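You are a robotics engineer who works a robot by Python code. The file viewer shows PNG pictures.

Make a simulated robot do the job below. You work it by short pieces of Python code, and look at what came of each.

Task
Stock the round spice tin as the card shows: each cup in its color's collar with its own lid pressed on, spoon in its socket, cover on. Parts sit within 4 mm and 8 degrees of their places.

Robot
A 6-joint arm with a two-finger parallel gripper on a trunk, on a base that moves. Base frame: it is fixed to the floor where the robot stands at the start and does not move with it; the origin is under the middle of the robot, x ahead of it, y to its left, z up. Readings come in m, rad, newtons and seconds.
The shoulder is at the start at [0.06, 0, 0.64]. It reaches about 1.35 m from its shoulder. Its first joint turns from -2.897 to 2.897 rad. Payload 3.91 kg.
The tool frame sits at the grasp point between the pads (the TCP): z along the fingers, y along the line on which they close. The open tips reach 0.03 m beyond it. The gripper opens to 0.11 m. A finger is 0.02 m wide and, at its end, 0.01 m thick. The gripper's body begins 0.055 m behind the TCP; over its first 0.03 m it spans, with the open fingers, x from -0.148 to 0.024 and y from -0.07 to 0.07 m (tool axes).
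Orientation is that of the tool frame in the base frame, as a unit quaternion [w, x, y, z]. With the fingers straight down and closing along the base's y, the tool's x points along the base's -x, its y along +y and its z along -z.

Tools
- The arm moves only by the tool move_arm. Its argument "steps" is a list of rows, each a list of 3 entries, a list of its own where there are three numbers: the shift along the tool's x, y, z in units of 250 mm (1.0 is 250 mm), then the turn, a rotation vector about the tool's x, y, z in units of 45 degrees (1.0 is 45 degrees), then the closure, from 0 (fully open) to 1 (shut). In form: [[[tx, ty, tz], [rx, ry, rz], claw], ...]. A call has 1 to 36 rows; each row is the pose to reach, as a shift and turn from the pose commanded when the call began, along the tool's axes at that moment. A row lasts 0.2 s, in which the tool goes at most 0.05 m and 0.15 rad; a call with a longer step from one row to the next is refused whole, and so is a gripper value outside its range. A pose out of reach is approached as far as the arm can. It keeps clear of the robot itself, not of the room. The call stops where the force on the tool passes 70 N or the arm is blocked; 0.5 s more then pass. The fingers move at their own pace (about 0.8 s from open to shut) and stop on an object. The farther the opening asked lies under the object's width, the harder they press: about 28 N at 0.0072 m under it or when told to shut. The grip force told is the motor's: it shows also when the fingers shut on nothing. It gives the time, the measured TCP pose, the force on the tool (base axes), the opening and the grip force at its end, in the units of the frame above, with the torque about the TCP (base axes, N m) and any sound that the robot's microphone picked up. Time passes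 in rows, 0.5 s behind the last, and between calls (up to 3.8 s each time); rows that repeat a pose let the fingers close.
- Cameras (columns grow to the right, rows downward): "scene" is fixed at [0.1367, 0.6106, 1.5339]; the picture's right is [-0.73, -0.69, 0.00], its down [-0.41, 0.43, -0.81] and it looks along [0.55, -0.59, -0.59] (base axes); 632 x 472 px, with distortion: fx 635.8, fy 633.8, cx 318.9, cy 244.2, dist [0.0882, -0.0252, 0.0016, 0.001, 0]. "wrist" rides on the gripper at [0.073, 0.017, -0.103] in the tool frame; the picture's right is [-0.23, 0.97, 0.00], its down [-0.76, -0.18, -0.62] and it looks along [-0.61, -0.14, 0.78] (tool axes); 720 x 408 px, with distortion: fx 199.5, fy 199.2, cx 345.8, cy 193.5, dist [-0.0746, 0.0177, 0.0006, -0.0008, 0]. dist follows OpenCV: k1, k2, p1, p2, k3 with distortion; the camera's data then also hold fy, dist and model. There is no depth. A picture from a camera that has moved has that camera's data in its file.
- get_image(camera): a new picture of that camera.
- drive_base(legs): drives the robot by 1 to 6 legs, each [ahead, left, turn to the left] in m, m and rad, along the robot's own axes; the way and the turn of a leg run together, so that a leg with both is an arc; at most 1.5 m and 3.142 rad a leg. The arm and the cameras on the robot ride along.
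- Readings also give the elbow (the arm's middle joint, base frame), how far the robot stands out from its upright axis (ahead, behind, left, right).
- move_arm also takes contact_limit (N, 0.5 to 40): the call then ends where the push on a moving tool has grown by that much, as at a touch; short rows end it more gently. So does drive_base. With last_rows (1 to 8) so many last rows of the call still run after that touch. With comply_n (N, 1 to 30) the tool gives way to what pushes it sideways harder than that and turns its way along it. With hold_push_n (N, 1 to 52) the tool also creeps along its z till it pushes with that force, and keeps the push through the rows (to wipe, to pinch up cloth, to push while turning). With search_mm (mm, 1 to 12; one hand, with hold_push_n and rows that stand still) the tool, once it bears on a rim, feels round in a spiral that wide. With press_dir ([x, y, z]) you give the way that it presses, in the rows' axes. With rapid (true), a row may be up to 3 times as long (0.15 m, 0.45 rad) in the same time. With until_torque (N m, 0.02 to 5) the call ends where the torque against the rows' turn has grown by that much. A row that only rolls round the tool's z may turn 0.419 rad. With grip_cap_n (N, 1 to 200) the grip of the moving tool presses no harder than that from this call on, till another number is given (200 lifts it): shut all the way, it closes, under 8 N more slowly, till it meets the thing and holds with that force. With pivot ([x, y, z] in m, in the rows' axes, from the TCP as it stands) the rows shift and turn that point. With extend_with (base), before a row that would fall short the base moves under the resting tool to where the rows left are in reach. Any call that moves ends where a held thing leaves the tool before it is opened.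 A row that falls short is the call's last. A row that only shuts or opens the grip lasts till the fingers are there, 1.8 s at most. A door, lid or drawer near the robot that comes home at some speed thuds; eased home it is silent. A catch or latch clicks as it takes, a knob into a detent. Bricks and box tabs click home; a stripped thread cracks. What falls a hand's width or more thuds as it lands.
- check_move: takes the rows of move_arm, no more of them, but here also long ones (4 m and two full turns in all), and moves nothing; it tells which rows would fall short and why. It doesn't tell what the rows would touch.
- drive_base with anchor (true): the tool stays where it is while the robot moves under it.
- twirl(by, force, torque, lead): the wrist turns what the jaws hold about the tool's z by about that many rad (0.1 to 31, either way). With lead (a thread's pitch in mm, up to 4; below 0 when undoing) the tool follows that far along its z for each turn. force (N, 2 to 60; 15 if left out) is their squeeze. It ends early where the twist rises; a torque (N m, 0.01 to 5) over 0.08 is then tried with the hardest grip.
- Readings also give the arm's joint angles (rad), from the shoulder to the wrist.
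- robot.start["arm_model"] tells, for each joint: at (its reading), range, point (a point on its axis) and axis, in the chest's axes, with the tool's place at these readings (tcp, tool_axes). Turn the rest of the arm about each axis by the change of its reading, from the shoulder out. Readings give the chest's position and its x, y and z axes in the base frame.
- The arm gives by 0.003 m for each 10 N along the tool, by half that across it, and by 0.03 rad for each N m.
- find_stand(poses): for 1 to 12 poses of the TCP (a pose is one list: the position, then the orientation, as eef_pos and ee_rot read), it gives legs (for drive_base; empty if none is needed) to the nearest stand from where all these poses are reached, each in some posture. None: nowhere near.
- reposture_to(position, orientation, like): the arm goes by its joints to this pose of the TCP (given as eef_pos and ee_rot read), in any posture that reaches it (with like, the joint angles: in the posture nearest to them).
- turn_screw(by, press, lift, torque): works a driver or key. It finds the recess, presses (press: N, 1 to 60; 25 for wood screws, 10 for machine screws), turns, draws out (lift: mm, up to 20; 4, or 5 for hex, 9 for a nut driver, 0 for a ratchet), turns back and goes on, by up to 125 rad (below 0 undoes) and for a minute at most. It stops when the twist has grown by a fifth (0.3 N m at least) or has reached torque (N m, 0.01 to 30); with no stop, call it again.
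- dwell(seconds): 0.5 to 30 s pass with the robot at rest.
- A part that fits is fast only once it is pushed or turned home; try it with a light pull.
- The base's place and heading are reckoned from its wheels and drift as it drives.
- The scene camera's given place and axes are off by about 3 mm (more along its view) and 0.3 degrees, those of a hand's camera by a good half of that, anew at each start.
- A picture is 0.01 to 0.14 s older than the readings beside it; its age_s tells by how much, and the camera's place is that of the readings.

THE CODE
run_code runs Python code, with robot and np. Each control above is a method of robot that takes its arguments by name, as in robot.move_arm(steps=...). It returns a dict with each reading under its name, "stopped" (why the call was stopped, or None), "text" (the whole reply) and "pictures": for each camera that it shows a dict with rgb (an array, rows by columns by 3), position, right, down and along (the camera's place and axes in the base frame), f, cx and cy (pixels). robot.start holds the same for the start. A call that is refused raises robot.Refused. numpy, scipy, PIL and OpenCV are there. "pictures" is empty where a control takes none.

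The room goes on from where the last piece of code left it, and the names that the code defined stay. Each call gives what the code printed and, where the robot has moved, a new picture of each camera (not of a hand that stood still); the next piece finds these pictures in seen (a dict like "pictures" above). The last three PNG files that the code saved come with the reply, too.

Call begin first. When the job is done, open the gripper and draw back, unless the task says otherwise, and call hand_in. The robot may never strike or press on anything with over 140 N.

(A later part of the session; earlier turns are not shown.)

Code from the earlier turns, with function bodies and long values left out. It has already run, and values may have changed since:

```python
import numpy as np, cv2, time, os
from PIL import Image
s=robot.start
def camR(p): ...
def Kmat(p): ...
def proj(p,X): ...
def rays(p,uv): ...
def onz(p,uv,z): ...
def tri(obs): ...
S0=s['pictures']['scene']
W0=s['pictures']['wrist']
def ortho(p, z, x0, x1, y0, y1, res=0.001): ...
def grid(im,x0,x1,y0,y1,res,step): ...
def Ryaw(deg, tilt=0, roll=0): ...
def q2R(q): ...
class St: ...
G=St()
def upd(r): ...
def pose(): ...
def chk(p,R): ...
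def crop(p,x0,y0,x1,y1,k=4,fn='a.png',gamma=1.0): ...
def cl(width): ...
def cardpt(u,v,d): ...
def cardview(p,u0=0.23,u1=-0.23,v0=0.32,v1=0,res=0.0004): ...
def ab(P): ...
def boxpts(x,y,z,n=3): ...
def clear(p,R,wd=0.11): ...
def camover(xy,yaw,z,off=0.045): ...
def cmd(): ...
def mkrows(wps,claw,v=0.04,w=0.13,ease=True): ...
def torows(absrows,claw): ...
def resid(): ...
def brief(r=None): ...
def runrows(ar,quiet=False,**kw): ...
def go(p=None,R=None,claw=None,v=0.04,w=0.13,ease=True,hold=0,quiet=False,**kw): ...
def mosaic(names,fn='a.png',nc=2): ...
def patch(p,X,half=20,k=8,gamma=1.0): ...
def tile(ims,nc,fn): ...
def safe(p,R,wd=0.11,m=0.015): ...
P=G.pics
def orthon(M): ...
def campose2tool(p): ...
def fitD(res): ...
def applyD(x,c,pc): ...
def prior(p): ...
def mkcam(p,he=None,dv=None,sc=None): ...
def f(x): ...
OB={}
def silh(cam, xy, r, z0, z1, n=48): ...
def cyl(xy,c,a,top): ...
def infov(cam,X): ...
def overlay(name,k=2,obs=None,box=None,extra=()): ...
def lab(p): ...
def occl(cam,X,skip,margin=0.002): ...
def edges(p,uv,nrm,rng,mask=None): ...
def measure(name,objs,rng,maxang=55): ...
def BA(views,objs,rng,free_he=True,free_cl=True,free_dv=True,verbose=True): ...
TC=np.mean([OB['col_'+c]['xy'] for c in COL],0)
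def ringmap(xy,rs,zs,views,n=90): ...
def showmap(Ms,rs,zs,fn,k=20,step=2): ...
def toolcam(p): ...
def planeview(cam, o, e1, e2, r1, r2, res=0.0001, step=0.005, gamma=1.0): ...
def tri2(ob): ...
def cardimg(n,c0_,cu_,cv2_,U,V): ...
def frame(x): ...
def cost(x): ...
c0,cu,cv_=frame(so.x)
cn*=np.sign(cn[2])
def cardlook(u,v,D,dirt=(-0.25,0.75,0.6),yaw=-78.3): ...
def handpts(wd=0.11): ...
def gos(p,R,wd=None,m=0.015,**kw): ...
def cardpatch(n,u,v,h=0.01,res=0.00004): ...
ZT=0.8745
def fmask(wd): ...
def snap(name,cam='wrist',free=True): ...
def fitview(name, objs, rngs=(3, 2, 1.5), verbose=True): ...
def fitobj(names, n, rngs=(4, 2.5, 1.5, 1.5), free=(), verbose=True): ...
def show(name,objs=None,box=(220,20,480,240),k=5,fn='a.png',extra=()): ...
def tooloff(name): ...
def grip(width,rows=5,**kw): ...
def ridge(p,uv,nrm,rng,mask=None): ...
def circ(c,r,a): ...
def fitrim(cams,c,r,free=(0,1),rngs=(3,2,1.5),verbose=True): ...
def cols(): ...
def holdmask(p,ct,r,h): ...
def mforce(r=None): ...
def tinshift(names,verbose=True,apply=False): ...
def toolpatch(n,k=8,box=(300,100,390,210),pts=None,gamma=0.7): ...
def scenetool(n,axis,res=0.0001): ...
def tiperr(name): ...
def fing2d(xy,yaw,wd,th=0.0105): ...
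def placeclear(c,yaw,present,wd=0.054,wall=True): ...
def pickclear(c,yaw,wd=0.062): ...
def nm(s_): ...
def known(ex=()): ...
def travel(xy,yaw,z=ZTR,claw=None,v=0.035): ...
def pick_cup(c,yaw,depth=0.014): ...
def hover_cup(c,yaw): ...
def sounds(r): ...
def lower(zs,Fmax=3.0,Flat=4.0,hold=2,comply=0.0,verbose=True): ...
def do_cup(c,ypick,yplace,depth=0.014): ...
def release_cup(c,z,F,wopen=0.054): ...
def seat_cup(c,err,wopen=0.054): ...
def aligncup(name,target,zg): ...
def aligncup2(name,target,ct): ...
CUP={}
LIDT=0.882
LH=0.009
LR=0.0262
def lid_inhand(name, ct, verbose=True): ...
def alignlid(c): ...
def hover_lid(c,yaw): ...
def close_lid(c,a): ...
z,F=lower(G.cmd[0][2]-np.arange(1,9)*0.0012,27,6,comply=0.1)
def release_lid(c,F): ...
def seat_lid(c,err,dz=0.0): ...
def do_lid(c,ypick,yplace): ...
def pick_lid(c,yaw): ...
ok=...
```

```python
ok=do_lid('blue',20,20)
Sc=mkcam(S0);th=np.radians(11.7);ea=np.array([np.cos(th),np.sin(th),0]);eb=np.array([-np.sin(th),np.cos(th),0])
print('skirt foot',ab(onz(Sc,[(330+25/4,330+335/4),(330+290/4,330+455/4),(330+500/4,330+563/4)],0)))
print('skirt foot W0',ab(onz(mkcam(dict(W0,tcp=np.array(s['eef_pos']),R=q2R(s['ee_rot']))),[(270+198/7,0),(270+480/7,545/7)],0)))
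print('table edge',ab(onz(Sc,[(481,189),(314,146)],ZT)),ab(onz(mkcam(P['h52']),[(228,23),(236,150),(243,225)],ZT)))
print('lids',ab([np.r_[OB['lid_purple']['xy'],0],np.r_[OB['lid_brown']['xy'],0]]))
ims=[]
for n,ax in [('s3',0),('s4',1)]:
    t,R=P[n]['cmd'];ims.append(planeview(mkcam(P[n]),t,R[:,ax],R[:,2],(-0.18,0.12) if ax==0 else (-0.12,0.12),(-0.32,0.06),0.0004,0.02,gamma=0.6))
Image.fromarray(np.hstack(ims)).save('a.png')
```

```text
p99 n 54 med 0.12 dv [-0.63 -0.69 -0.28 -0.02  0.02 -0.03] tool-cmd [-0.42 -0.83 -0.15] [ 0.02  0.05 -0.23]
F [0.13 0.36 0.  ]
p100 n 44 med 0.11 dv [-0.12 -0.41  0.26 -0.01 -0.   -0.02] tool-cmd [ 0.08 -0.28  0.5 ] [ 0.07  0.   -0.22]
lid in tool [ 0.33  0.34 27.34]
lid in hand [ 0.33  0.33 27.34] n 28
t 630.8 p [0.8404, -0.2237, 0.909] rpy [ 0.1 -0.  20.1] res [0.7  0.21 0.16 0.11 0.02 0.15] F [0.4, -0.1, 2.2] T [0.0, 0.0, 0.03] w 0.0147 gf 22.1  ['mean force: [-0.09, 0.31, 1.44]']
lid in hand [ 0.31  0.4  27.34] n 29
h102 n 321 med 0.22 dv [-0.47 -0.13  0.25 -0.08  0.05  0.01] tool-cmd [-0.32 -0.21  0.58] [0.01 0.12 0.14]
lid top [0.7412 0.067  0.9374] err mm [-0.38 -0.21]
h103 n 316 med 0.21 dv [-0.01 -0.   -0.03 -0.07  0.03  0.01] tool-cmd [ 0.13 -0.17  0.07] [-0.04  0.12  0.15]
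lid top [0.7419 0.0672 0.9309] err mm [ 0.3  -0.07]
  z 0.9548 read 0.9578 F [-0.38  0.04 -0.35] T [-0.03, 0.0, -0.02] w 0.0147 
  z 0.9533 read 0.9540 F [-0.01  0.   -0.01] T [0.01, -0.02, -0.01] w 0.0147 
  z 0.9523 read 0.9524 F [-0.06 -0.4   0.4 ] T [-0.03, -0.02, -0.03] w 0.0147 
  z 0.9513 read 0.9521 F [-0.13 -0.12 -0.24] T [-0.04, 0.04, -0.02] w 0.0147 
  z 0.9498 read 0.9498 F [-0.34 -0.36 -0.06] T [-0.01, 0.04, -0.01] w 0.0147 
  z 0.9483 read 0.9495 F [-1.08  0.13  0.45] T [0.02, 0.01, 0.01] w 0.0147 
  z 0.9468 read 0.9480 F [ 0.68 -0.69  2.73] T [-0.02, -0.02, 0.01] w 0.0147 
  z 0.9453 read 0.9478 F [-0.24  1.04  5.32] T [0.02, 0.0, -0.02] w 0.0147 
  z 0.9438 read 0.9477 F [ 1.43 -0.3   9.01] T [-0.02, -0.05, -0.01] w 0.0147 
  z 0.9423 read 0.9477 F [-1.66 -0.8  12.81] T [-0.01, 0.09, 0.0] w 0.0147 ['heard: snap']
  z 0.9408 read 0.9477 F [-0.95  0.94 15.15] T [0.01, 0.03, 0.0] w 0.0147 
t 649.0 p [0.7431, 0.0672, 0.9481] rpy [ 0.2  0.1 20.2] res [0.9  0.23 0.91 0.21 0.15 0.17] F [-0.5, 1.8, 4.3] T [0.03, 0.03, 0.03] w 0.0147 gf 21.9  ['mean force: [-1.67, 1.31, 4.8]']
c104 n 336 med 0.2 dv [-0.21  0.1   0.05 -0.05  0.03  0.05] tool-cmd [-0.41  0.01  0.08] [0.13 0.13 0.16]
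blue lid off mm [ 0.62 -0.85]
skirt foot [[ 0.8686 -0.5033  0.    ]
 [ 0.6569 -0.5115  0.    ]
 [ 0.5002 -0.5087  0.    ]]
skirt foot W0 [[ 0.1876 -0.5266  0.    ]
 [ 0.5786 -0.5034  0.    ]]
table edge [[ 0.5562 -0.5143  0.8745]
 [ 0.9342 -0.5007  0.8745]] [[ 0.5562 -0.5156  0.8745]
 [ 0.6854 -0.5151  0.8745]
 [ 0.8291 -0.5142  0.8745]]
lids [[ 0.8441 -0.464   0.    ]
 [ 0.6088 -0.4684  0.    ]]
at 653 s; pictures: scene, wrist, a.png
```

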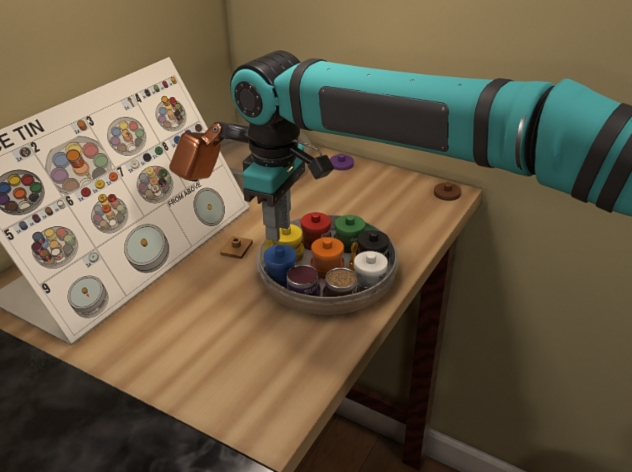

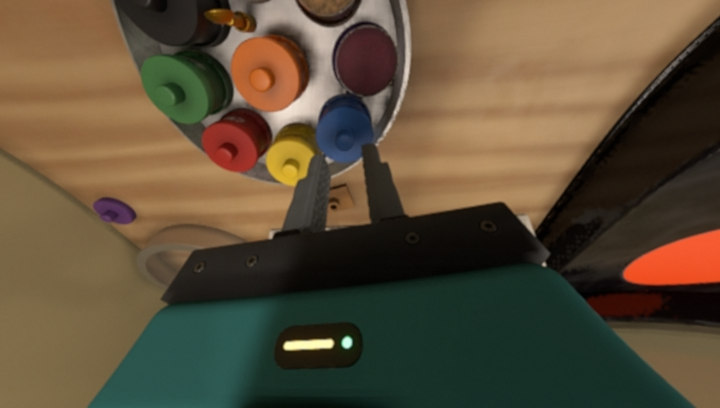

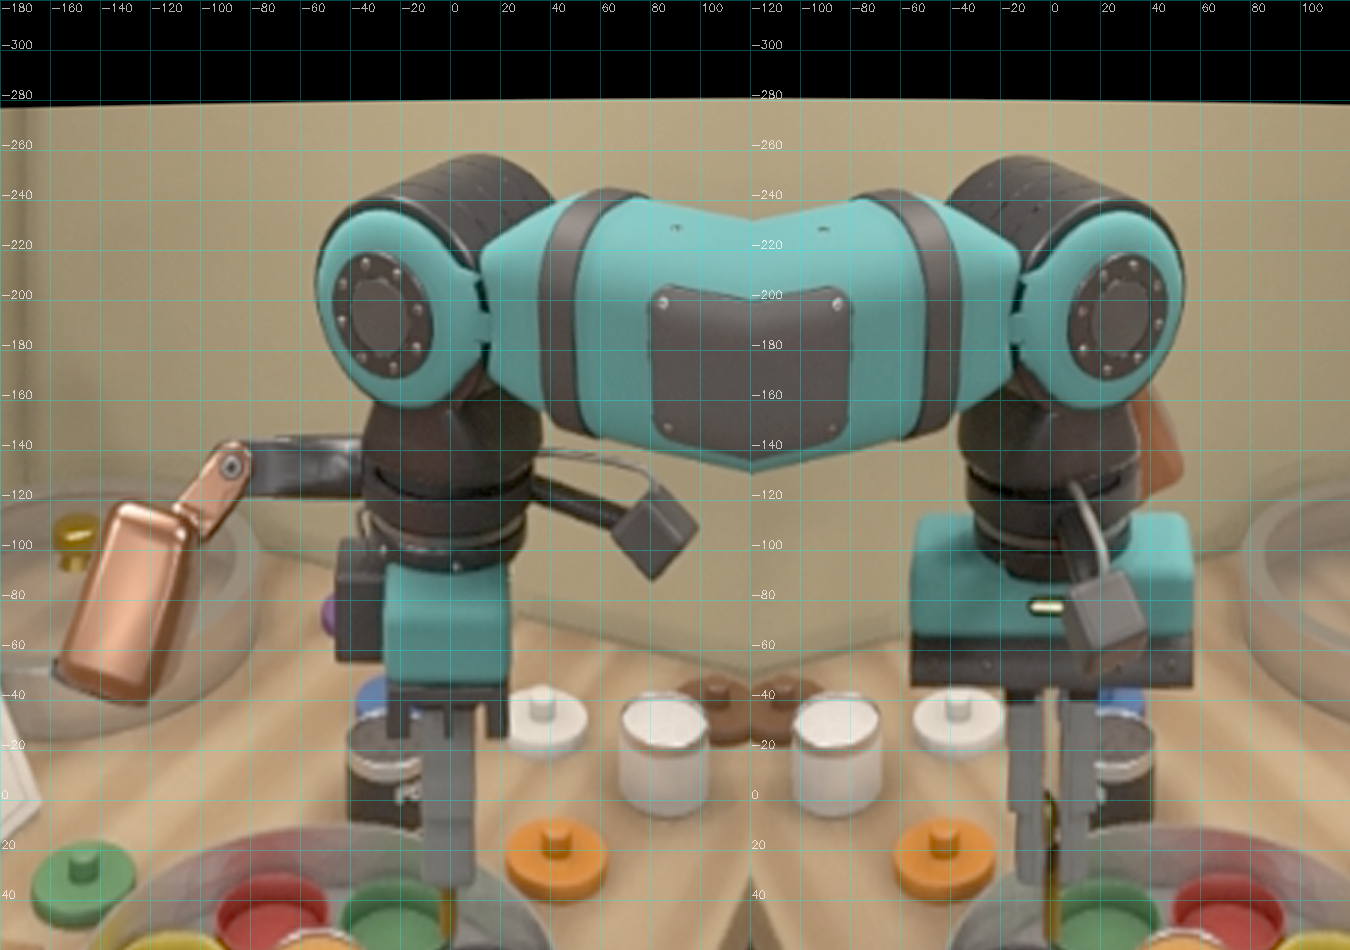

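```python
WALL=-0.515
def handpts(wd=0.11):
    hw=max(0.058,wd/2+0.018)
    cop=np.array([[x,y,z] for (x,z) in [(-.125,-.053),(-.160,-.063),(-.135,-.13),(-.10,-.12),(-.142,-.058),(-.085,-.15),(-.04,-.15),(-.04,-.12)] for y in(-.037,0,.037)])
    cam=np.array([[x,y,z] for (x,z) in [(.101,-.11),(.082,-.086),(.083,-.13),(.063,-.105),(.08,-.138)] for y in(.001,.039)])
    d={'fing':np.r_[boxpts((-.01,.01),(wd/2,wd/2+.014),(-.045,.0255)),boxpts((-.01,.01),(-wd/2-.014,-wd/2),(-.045,.0255))],
       'body':np.r_[boxpts((-.027,.025),(-hw,hw),(-.115,-.05)),boxpts((-.048,-.026),(-.035,.035),(-.11,-.055))],'copper':cop,'cam':cam}
    sp=np.array([[a,b,c] for a in(-1,0,1) for b in (-1,0,1) for c in(-1,0,1) if (a,b,c)!=(0,0,0)],float)
    d['wrist']=sp/np.linalg.norm(sp,axis=1)[:,None]*0.07+[0,0,-0.205]
    return d
COV=np.array([1.0584,-0.1605])
def clear(p,R,wd=0.11):
    out={}
    for k,Q in handpts(wd).items():
        W=Q@R.T+p;D=W-c0;u=D@cu;v=D@cv_;n=D@cn
        dc=np.sqrt(np.maximum(abs(u)-0.212,0)**2+np.maximum(v-0.305,0)**2+np.maximum(n,0)**2)
        dcy=lambda c,r,z:np.hypot(np.maximum(np.linalg.norm(W[:,:2]-c,axis=1)-r,0),np.maximum(W[:,2]-z,0)).min()
        out[k]=tuple(round(float(t),3) for t in (dc.min(),(W@eb).min()-WALL,W[:,2].min()-ZT,dcy(TC,0.117,0.935),dcy(COV,0.12,0.94)))
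    return out
gp=np.array([-0.002,0.0004,0.018])
def tiltpose(xy,yaw,al,z=0.8940):
    R=Ryaw(yaw,-al);return np.r_[xy,z]-R@gp,R
for c,yaw,al in [('purple',101.7,25),('purple',95,25),('brown',101.7,26),('brown',75,25)]:
    p,R=tiltpose(OB['lid_'+c]['xy'],yaw,al);print(c,yaw,al,p,clear(p,R,0.03));chk(p,R)
```

```text
purple 101.7 25 [ 0.9198 -0.2774  0.9112] {'fing': (0.213, 0.037, 0.009, 0.2, 0.024), 'body': (0.163, 0.055, 0.066, 0.152, 0.005), 'copper': (0.069, 0.144, 0.026, 0.072, 0.012), 'cam': (0.278, 0.012, 0.149, 0.253, 0.115), 'wrist': (0.149, 0.078, 0.157, 0.165, 0.1)}
every row is in reach
purple 95 25 [ 0.9205 -0.2773  0.9112] {'fing': (0.216, 0.034, 0.009, 0.198, 0.022), 'body': (0.163, 0.048, 0.066, 0.154, 0.001), 'copper': (0.067, 0.139, 0.026, 0.084, 0.0), 'cam': (0.278, 0.012, 0.149, 0.249, 0.116), 'wrist': (0.144, 0.077, 0.157, 0.167, 0.095)}
every row is in reach
brown 101.7 26 [ 0.6903 -0.3292  0.9111] {'fing': (0.335, 0.033, 0.009, 0.179, 0.251), 'body': (0.307, 0.052, 0.065, 0.128, 0.22), 'copper': (0.245, 0.141, 0.023, 0.037, 0.24), 'cam': (0.417, 0.01, 0.15, 0.244, 0.303), 'wrist': (0.329, 0.076, 0.155, 0.141, 0.252)}
every row is in reach
brown 75 25 [ 0.693  -0.3297  0.9112] {'fing': (0.342, 0.021, 0.009, 0.18, 0.243), 'body': (0.303, 0.024, 0.066, 0.13, 0.202), 'copper': (0.199, 0.113, 0.026, 0.037, 0.165), 'cam': (0.42, 0.012, 0.149, 0.239, 0.306), 'wrist': (0.301, 0.063, 0.157, 0.144, 0.215)}
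every row is in reach
at 653 s; pictures: scene, wrist
```

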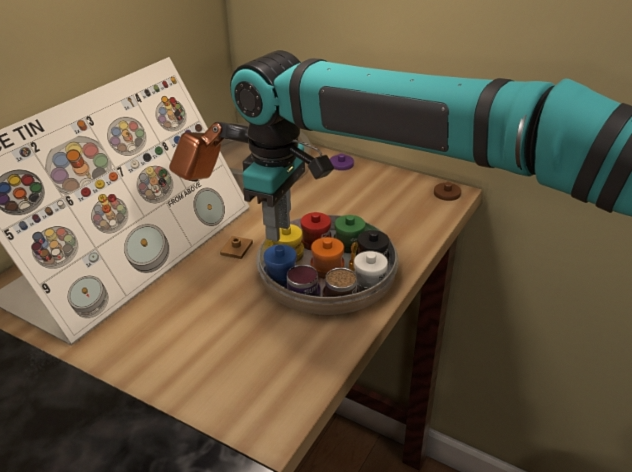

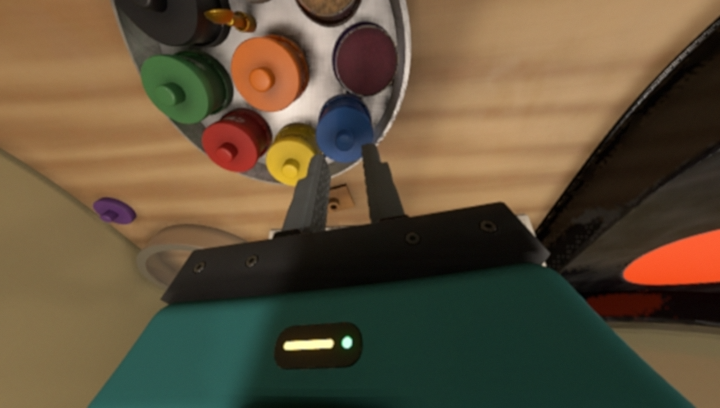

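```python
OB['cover']=dict(xy=COV.copy(),cls='lid',c=np.array([0.117,0.8745,0.915]))
OB['cknob']=dict(xy=COV.copy(),cls='lid',c=np.array([0.014,0.93,0.94]))
CV=['S0','R1','R5','tin2','tin6']
tile([overlay('S0',5,['cover','cknob'],(195,100,335,200)),overlay('R1',3,['cover','cknob'],(380,50,620,220))[:500,:700],overlay('R5',3,['cover','cknob'],(50,60,290,230))[:500,:700],overlay('tin6',3,['cover','cknob'],(0,120,240,290))[:500,:700]],2,'a.png')
```

```text
at 653 s; pictures: a.png
```

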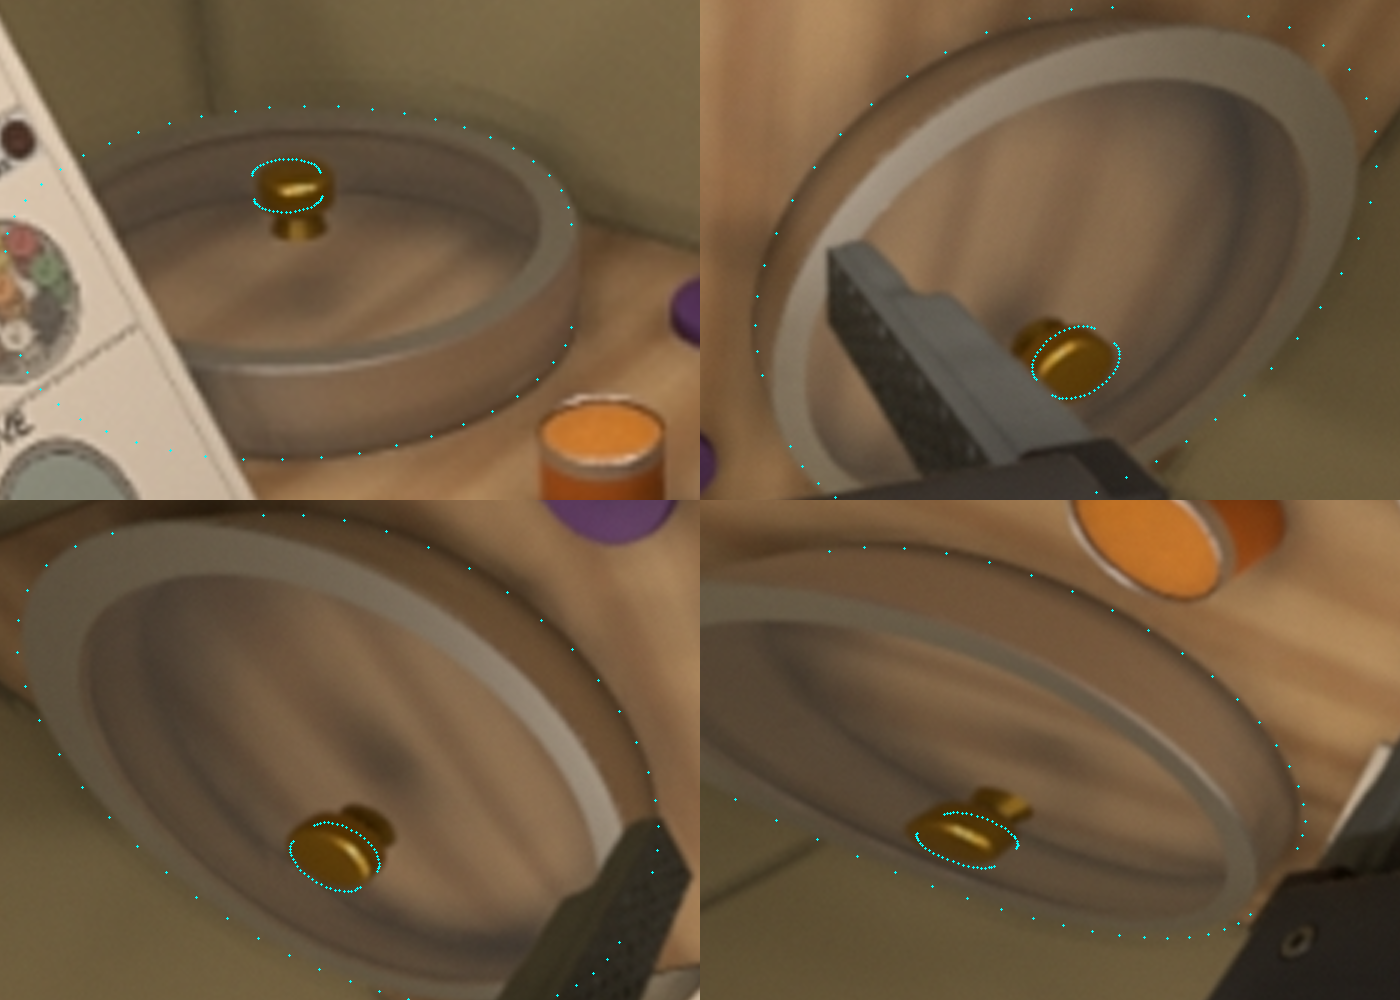

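```python
del OB['cover'],OB['cknob']
def clear(p,R,wd=0.11):
    out={}
    for k,Q in handpts(wd).items():
        W=Q@R.T+p;D=W-c0;u=D@cu;v=D@cv_;n=D@cn
        dc=np.sqrt(np.maximum(abs(u)-0.212,0)**2+np.maximum(v-0.305,0)**2+np.maximum(n,0)**2)
        dcy=lambda c,r,z:np.hypot(np.maximum(np.linalg.norm(W[:,:2]-c,axis=1)-r,0),np.maximum(W[:,2]-z,0)).min()
        out[k]=tuple(round(float(t),3) for t in (dc.min(),(W@eb).min()-WALL,W[:,2].min()-ZT,dcy(TC,0.117,0.935),min(dcy(COV,0.118,0.916),dcy(COV,0.016,0.942))))
    return out
def gos2(p,R,wd=0.03,m=0.011,**kw):
    for pp,RR in mkrows([(np.array(p,float),R)],0,v=0.01,w=0.05):
        o=clear(pp,RR,wd);assert all(min(v[0],v[1],v[3],v[4])>=m for v in o.values()) and o['copper'][2]>0.012,o
    return go(p,R,**kw)
xy=OB['lid_purple']['xy'];YW,AL=108,27
p,R=tiltpose(xy,YW,AL);print(clear(p,R,0.03))
travel([0.82,-0.15],YW,1.02,claw=cl(0.03))
gos2(*tiltpose([0.84,-0.2],YW,AL,1.0),quiet=True)
gos2(*tiltpose(xy+eb[:2]*0.02,YW,AL,0.96),v=0.02,quiet=True)
gos2(*tiltpose(xy,YW,AL,0.915),v=0.008,hold=2)
a=nm('p');snap(a);b=nm('sc');snap(b,'scene')
def lid_from_view(a,n):
    o=dict(OB[n]);xy=fitobj(a,n,(2.5,1.5,1.5)).copy();G.lidim=overlay(a,6,[n],(280,90,410,210));OB[n]=o
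    t,R=mkcam(P[a])['tool'];return xy-(t-P[a]['cmd'][0])[:2]
xyc=lid_from_view(a,'lid_purple');print('in cmd frame',xyc,(xyc-xy)*1000);Image.fromarray(G.lidim).save('a.png');crop(P[b],230,0,450,230,5,'b.png',0.7)
```

```text
{'fing': (0.21, 0.034, 0.009, 0.199, 0.032), 'body': (0.161, 0.051, 0.064, 0.147, 0.027), 'copper': (0.074, 0.143, 0.02, 0.064, 0.03), 'cam': (0.274, 0.013, 0.15, 0.253, 0.135), 'wrist': (0.151, 0.084, 0.153, 0.158, 0.124)}
t 665.2 p [0.9197, -0.2766, 0.9317] rpy [ -0.2  27.  108.2] res [ 0.67  0.35 -0.25  0.11 -0.19  0.29] F [0.0, -1.0, -0.7] T [-0.02, 0.03, 0.0] w 0.0297 gf 0.0  ['mean force: [-0.37, 0.05, 0.26]']
lid_purple xy [ 0.9197 -0.2813] moved [-0.91  1.85] n 23 med 0.04 
in cmd frame [ 0.9195 -0.2813] [-1.1058  1.8259]
at 665 s; pictures: scene, wrist, a.png, b.png
```

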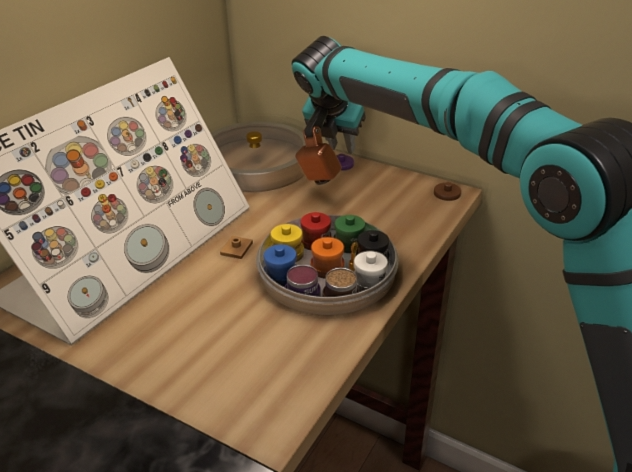

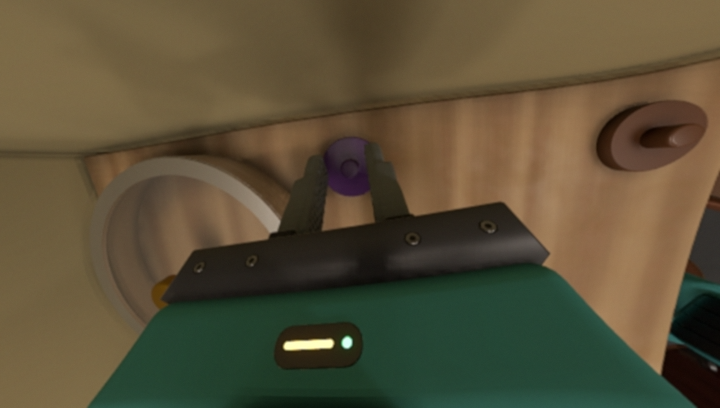

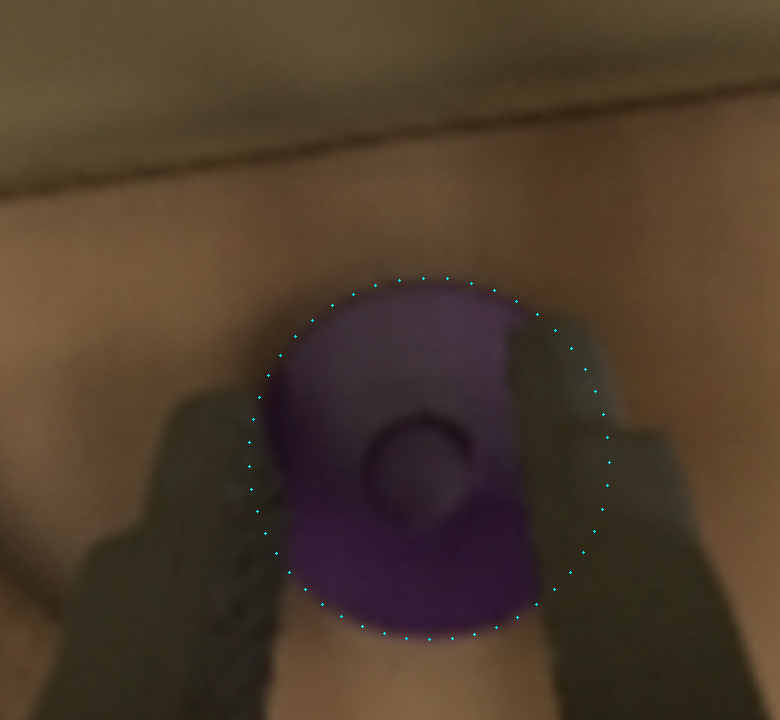

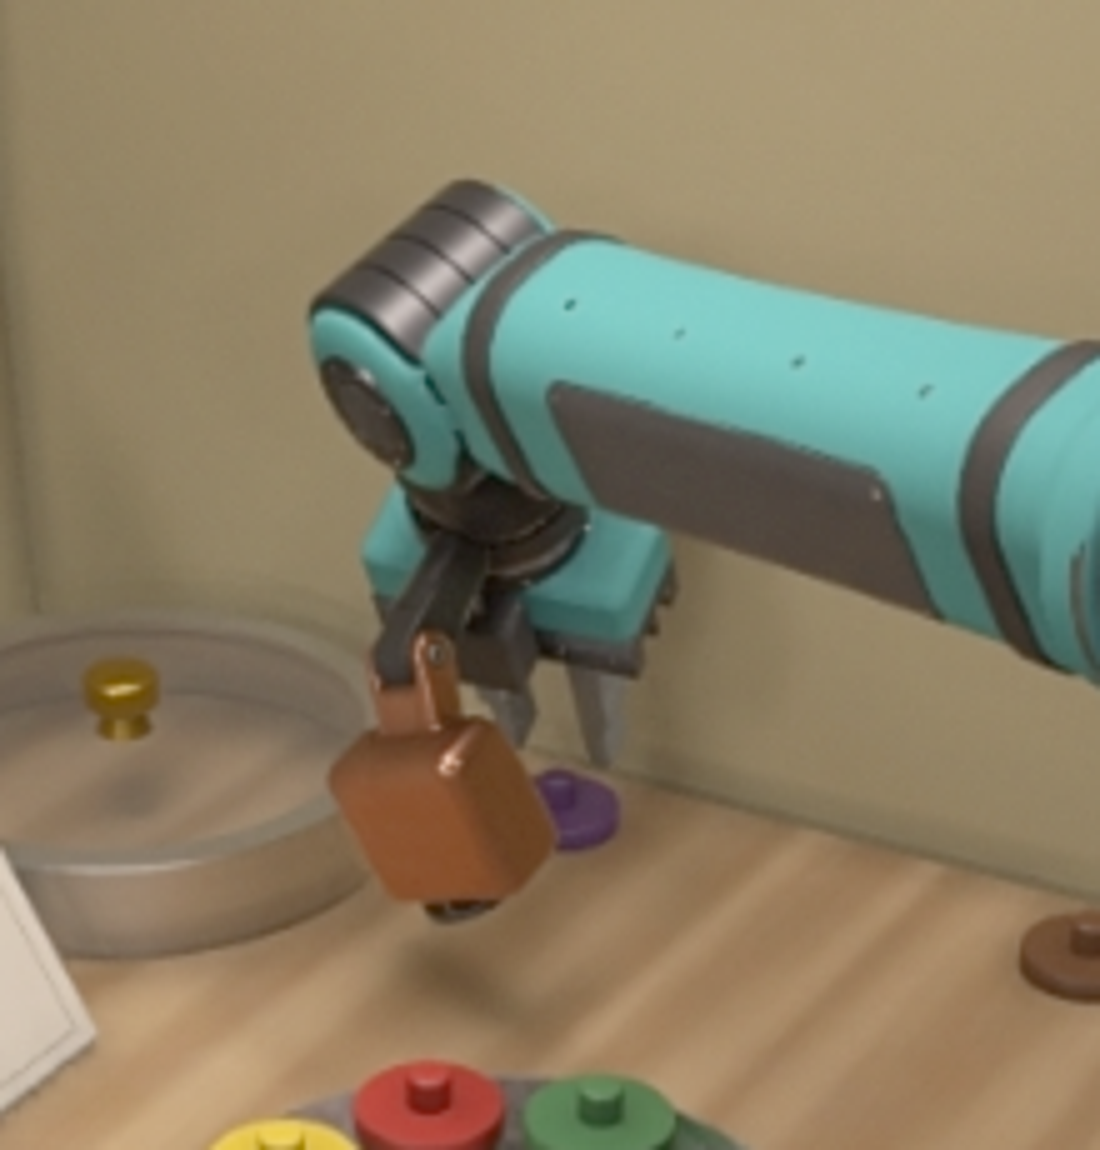

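```python
def tilt_grab(c,xyc,YW,AL):
    for z in [0.905,0.899,0.896,0.894]:
        r=gos2(*tiltpose(xyc,YW,AL,z),v=0.006,hold=2,quiet=True);F=mforce();print(z,F)
        if abs(F).max()>1.5: break
    a=nm('p');snap(a);print('resid',(lid_from_view(a,'lid_'+c)-xyc)*1000)
    assert abs(F).max()<4
    G.ztilt=z
    grip(0.019,2,quiet=True);r=grip(0.0075,4);assert 0.012<r['grip_width']<0.016
    G.old=OB.pop('lid_'+c)
    gos2(*tiltpose(xyc+eb[:2]*0.002,YW,AL,0.91),v=0.006,hold=1)
    gos2(*tiltpose(xyc+eb[:2]*0.03,YW,AL,0.99),v=0.015,hold=1)
    a2=nm('h');snap(a2);tile([toolpatch(n,6,(285,110,405,220)) for n in (a,a2)],2,'a.png')
tilt_grab('purple',xyc,YW,AL)
```

```text
0.905 [ 0.15  0.22 -0.13]
0.899 [ 0.13 -0.15 -0.43]
0.896 [ 0.06 -0.14 -0.43]
0.894 [-0.14 -0.23  0.18]
lid_purple xy [ 0.9194 -0.2814] moved [-1.19  1.7 ] n 23 med 0.19 
resid [-0.5218 -0.1616]
t 670.8 p [0.919, -0.2742, 0.9114] rpy [ -0.1  26.8 108.1] res [ 1.08  0.92  0.45  0.27 -0.03  0.17] F [-0.3, 0.2, -0.3] T [0.0, 0.0, 0.0] w 0.0142 gf 20.3  ['mean force: [0.09, 0.27, -0.38]']
t 672.1 p [0.9185, -0.273, 0.9286] rpy [ -0.1  26.8 108.2] res [ 0.99  0.16  1.65  0.24 -0.01  0.26] F [0.0, 0.1, 0.2] T [0.0, 0.0, 0.02] w 0.0142 gf 20.0  
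t 674.4 p [0.9108, -0.2462, 1.0073] rpy [ -0.1  26.8 108.2] res [-1.04 -0.46  0.35  0.24 -0.01  0.26] F [1.6, 0.0, 0.2] T [0.04, 0.0, -0.02] w 0.0142 gf 20.4
at 674 s; pictures: scene, wrist, a.png
```

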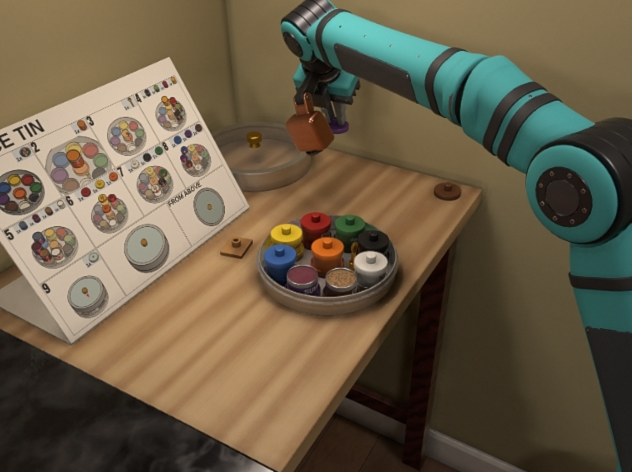

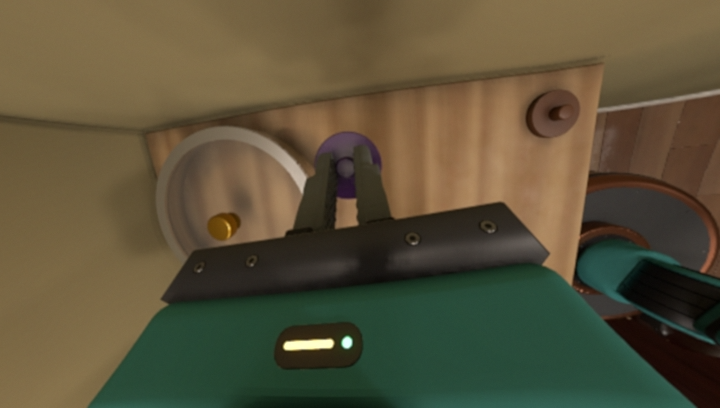

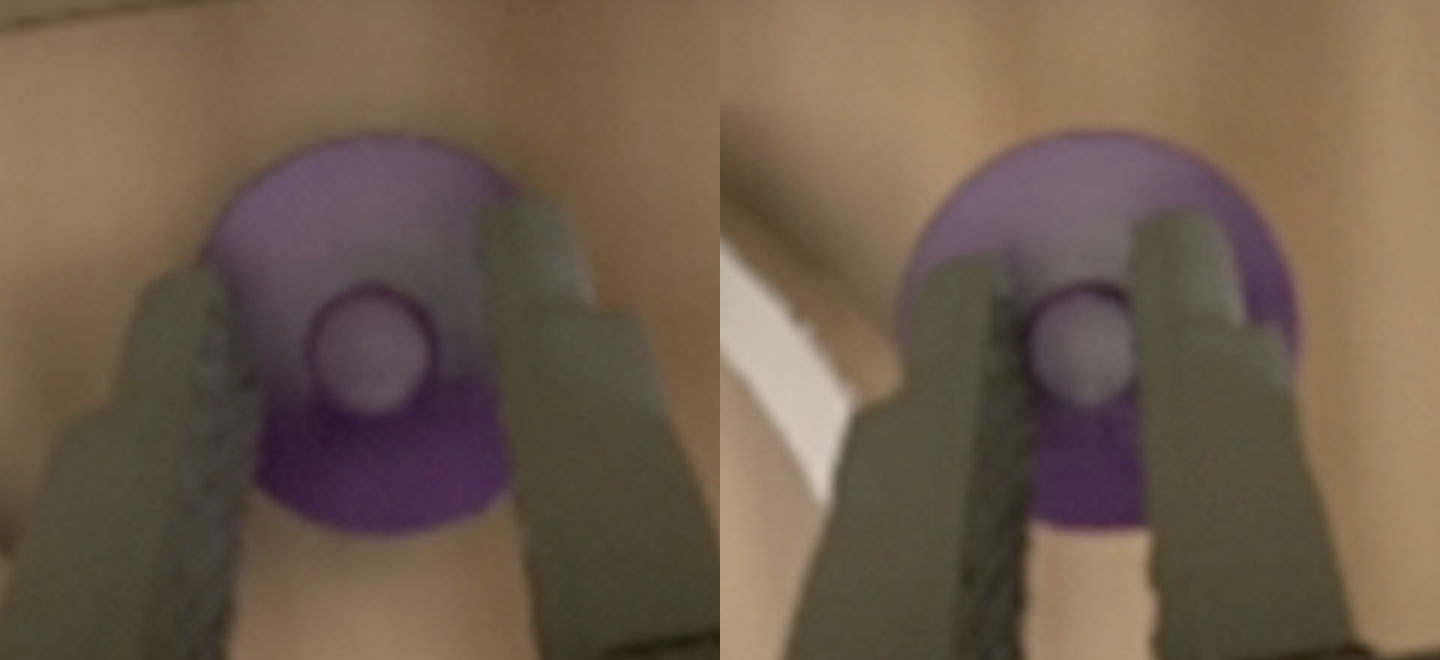

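```python
SPOT=np.array([0.72,-0.20])
def tilt_put(c,YW,AL,Y2=12):
    gos2(*tiltpose(SPOT,YW,AL,1.0),v=0.025,quiet=True)
    gos2(*tiltpose(SPOT,Y2,AL,1.0),quiet=True)
    gos2(*tiltpose(SPOT,Y2,AL,G.ztilt+0.006),v=0.015,hold=1,quiet=True)
    for dz in [0.003,0.001,0,-0.001,-0.002,-0.003]:
        gos2(*tiltpose(SPOT,Y2,AL,G.ztilt+dz),hold=2,quiet=True);F=mforce();print(dz,F)
        if F[2]>1.0: break
    grip(0.028,4)
    gos2(*tiltpose(SPOT,Y2,AL,0.94),v=0.01,quiet=True)
    gos2(np.r_[SPOT,0.96],Ryaw(Y2),hold=1,quiet=True)
    n='lid_'+c;OB[n]=dict(xy=SPOT.copy(),cls='lid');a=nm('p');snap(a);fitview(a,known([n]));fitobj(a,n,(6,4,2.5,1.5));show(a,[n],(260,70,440,220),5)
tilt_put('purple',YW,AL)
```

```text
0.003 [-0.03 -0.05 -0.23]
0.001 [-0.36 -0.02  0.16]
0 [0.4  0.1  0.27]
-0.001 [-0.52  0.1   3.19]
t 688.3 p [0.7264, -0.1991, 0.9114] rpy [ 0.1 26.9 12.2] res [ 0.07 -0.04  1.45  0.09 -0.12  0.14] F [-0.8, -0.6, 0.7] T [0.01, 0.02, 0.01] w 0.0283 gf 0.3  ['mean force: [-0.52, -0.6, 1.79]']
p109 n 172 med 0.19 dv [-0.21 -0.67 -0.7  -0.06  0.    0.04] tool-cmd [ 0.37 -0.52 -1.15] [-0.12  0.14 -0.07]
lid_purple xy [ 0.7182 -0.2015] moved [-1.8  -1.52] n 43 med 0.12
at 692 s; pictures: scene, wrist, a.png
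```

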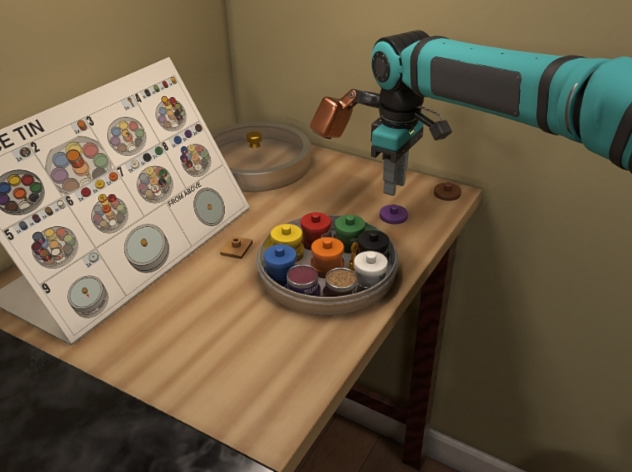

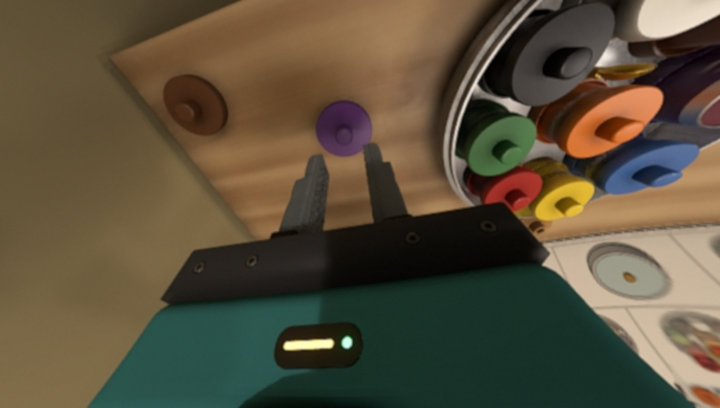

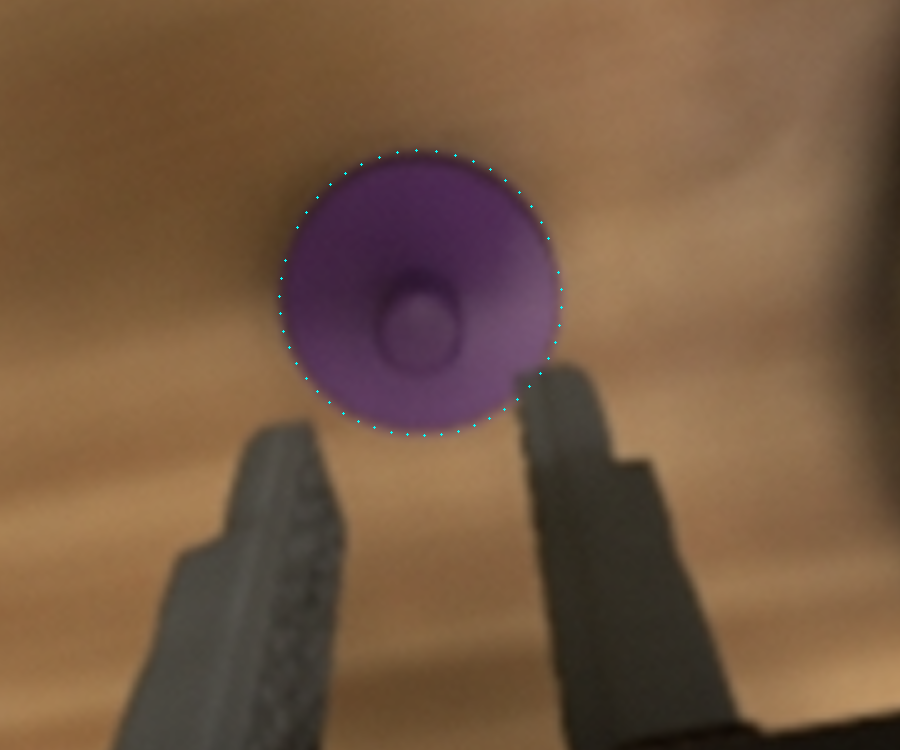

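```python
ok=do_lid('purple',12,30);show(G.a,box=(160,0,540,240),k=3,fn='b.png')
if ok:
    xy=OB['lid_brown']['xy'];YW,AL=101.7,28
    xy0=xy+0.002*eb[:2];print(clear(*tiltpose(xy0,YW,AL),0.03))
    travel([0.70,-0.15],YW,1.02,claw=cl(0.03))
    gos2(*tiltpose([0.69,-0.24],YW,AL,1.0),quiet=True)
    gos2(*tiltpose(xy0+eb[:2]*0.02,YW,AL,0.97),v=0.02,quiet=True)
    gos2(*tiltpose(xy0,YW,AL,0.915),v=0.008,hold=2)
    a=nm('p');snap(a);xyc=lid_from_view(a,'lid_brown');print('in cmd frame',xyc,(xyc-xy)*1000);Image.fromarray(G.lidim).save('a.png')
```

```text
p110 n 130 med 0.13 dv [-0.11 -0.51 -0.8  -0.04 -0.01  0.  ] tool-cmd [ 0.08 -0.77 -0.43] [ 0.2  -0.13 -0.01]
F [ 0.14 -0.1   2.28]
p111 n 87 med 0.11 dv [-0.44 -0.3   0.01 -0.01  0.01 -0.01] tool-cmd [-0.57 -0.65  0.27] [ 0.16 -0.14 -0.05]
lid in tool [-0.57  0.47 27.2 ]
lid in hand [-0.66  0.64 27.2 ] n 26
t 698.7 p [0.7175, -0.2026, 0.9101] rpy [ 0.2 -0.1 11.9] res [-0.74 -1.07  1.17  0.24 -0.09 -0.07] F [-1.1, -0.1, 3.6] T [-0.02, 0.03, 0.0] w 0.0146 gf 19.4  ['mean force: [-0.64, -0.22, 3.82]']
lid in hand [-0.73  0.44 27.2 ] n 29
h113 n 326 med 0.24 dv [-0.02 -0.6  -0.44 -0.03  0.01 -0.01] tool-cmd [-0.29 -0.5  -0.49] [-0.15 -0.25  0.02]
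lid top [0.6822 0.0759 0.9363] err mm [-0.17 -0.58]
h114 n 316 med 0.27 dv [ 0.14 -0.27 -0.13 -0.04  0.    0.02] tool-cmd [ 0.28 -0.57 -0.35] [-0.12 -0.25  0.  ]
lid top [0.6829 0.0762 0.9305] err mm [ 0.5  -0.28]
  z 0.9547 read 0.9542 F [ 0.33 -0.5   0.37] T [0.01, 0.01, -0.04] w 0.0146 
  z 0.9532 read 0.9539 F [-0.25  0.7   0.37] T [0.01, 0.05, 0.02] w 0.0146 
  z 0.9522 read 0.9520 F [ 0.27 -0.34 -0.04] T [-0.01, -0.01, -0.01] w 0.0146 
  z 0.9512 read 0.9520 F [ 0.33  0.26 -0.04] T [-0.02, -0.06, 0.01] w 0.0146 
  z 0.9497 read 0.9498 F [ 0.14 -0.02  0.46] T [0.02, 0.0, -0.01] w 0.0146 
  z 0.9482 read 0.9483 F [0.06 0.88 0.88] T [0.05, 0.0, -0.01] w 0.0146 
  z 0.9467 read 0.9481 F [-2.34  0.19  3.28] T [0.04, 0.03, 0.01] w 0.0146 
  z 0.9452 read 0.9479 F [0.18 0.06 7.68] T [-0.02, -0.03, 0.01] w 0.0146 
  z 0.9437 read 0.9478 F [-0.7   1.02 10.11] T [0.06, 0.01, -0.03] w 0.0146 
  z 0.9422 read 0.9478 F [-2.85 -0.18 13.16] T [-0.01, 0.13, 0.01] w 0.0146 ['heard: snap']
  z 0.9407 read 0.9476 F [ 0.36 -0.38 17.78] T [-0.05, -0.02, 0.0] w 0.0146 
t 716.2 p [0.6811, 0.0751, 0.9483] rpy [-0.  -0.1 30.1] res [-0.15 -1.19  0.03  0.03 -0.11  0.13] F [1.9, 2.0, -0.3] T [0.04, -0.13, 0.02] w 0.0146 gf 19.7  ['mean force: [1.25, 0.39, 0.63]']
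c115 n 362 med 0.2 dv [-0.13  0.05 -0.01 -0.03 -0.01  0.01] tool-cmd [0.03 0.2  0.05] [-0.04 -0.12  0.06]
purple lid off mm [ 0.22 -0.3 ]
{'fing': (0.334, 0.034, 0.009, 0.175, 0.254), 'body': (0.304, 0.057, 0.062, 0.122, 0.223), 'copper': (0.242, 0.147, 0.017, 0.035, 0.243), 'cam': (0.413, 0.018, 0.151, 0.238, 0.312), 'wrist': (0.324, 0.085, 0.15, 0.133, 0.263)}
t 730.7 p [0.6902, -0.3268, 0.9314] rpy [  0.1  27.9 101.7] res [ 0.42 -0.19 -0.43  0.09  0.14 -0.1 ] F [-0.2, -0.5, -0.4] T [0.03, 0.01, -0.01] w 0.0294 gf 0.0  ['mean force: [-0.67, -0.31, 0.39]']
lid_brown xy [ 0.6899 -0.3335] moved [-1.22  1.72] n 16 med 0.12 
in cmd frame [ 0.6898 -0.3335] [-1.3105  1.6865]
at 731 s; pictures: scene, wrist, b.png, a.png
```

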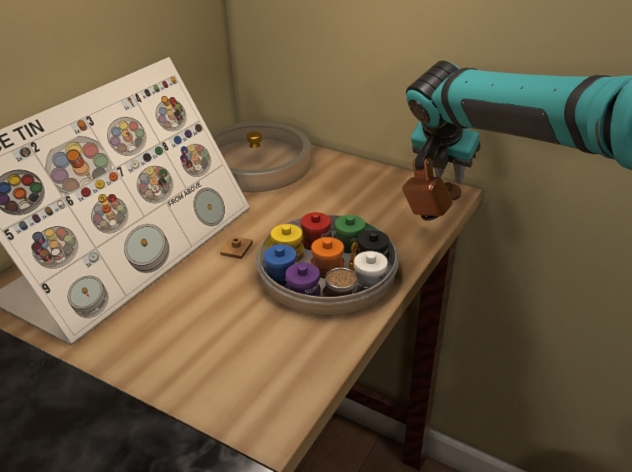

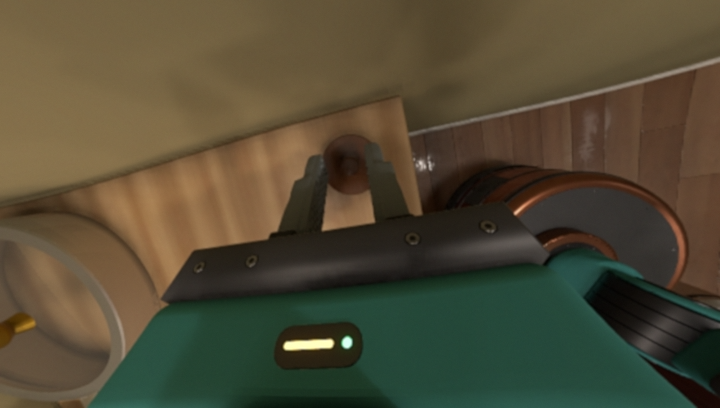

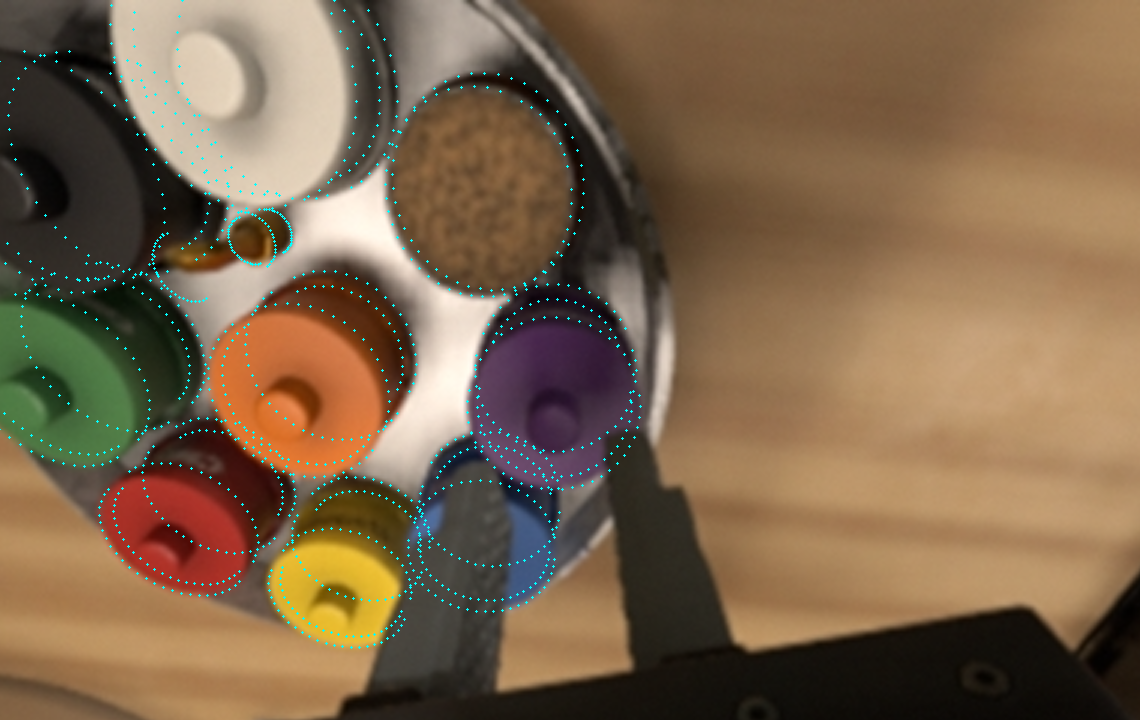

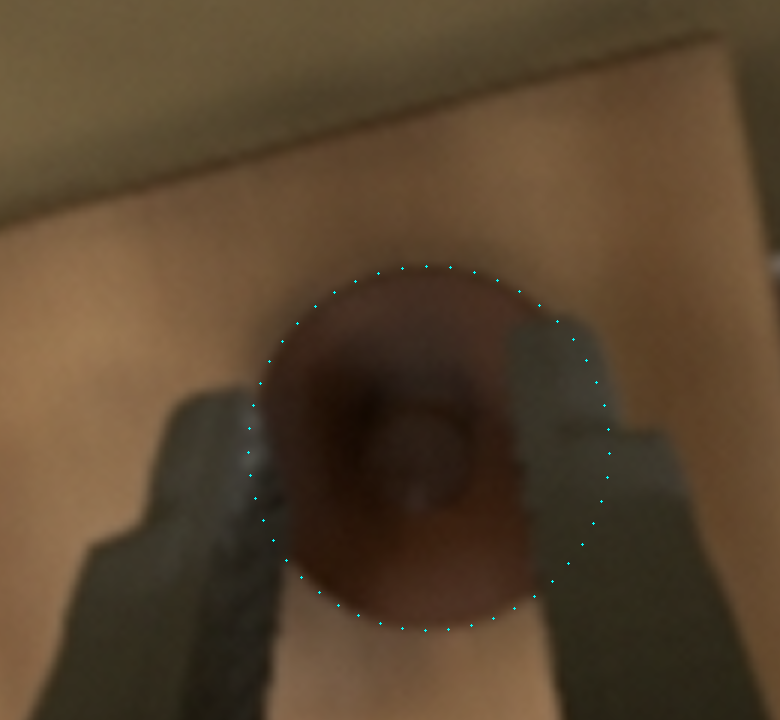

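```python
tilt_grab('brown',xyc,YW,AL)
import shutil;shutil.copy('a.png','b.png')
tilt_put('brown',YW,AL)
```

```text
0.905 [ 0.5   0.02 -0.28]
0.899 [ 0.17  0.   -0.18]
0.896 [ 0.03 -0.54  0.2 ]
0.894 [-0.34 -0.26 -0.18]
lid_brown xy [ 0.6902 -0.3338] moved [-1.    1.42] n 14 med 0.04 
resid [0.5302 0.1305]
t 736.0 p [0.6894, -0.3275, 0.9099] rpy [ -0.1  28.2 101.7] res [ 0.52 -0.61 -0.93 -0.14 -0.1   0.04] F [-0.1, -0.3, 1.0] T [0.05, 0.05, 0.0] w 0.0144 gf 20.2  ['mean force: [-0.15, 0.21, 0.72]']
t 737.4 p [0.6889, -0.3265, 0.9278] rpy [ -0.1  28.2 101.7] res [ 0.43 -1.57  0.97 -0.14 -0.1   0.04] F [0.6, 0.6, -1.0] T [0.01, 0.0, 0.01] w 0.0144 gf 19.9  
t 739.5 p [0.6828, -0.2975, 1.0067] rpy [ -0.1  28.2 101.7] res [ 0.01  0.01 -0.13 -0.14 -0.1   0.04] F [-0.1, 0.6, 0.4] T [0.03, 0.01, 0.01] w 0.0144 gf 20.1  
0.003 [ 0.15 -0.03 -0.08]
0.001 [ 0.25 -0.04 -0.1 ]
0 [-0.47 -0.44 -0.03]
-0.001 [0.17 0.41 2.94]
t 752.2 p [0.7265, -0.1985, 0.91] rpy [ 0.2 28.  12.1] res [-0.12  0.5   0.17  0.15  0.06  0.03] F [-0.4, -0.7, 0.9] T [-0.04, 0.01, -0.01] w 0.0286 gf 0.1  ['mean force: [-0.25, 0.09, 1.37]']
p119 n 134 med 0.29 dv [-0.1  -0.37 -0.41 -0.02  0.02 -0.05] tool-cmd [ 0.03 -0.38 -0.6 ] [-0.04  0.11 -0.11]
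lid_brown xy [ 0.7189 -0.2024] moved [-1.05 -2.42] n 39 med 0.05
at 756 s; pictures: scene, wrist, b.png, a.png
```

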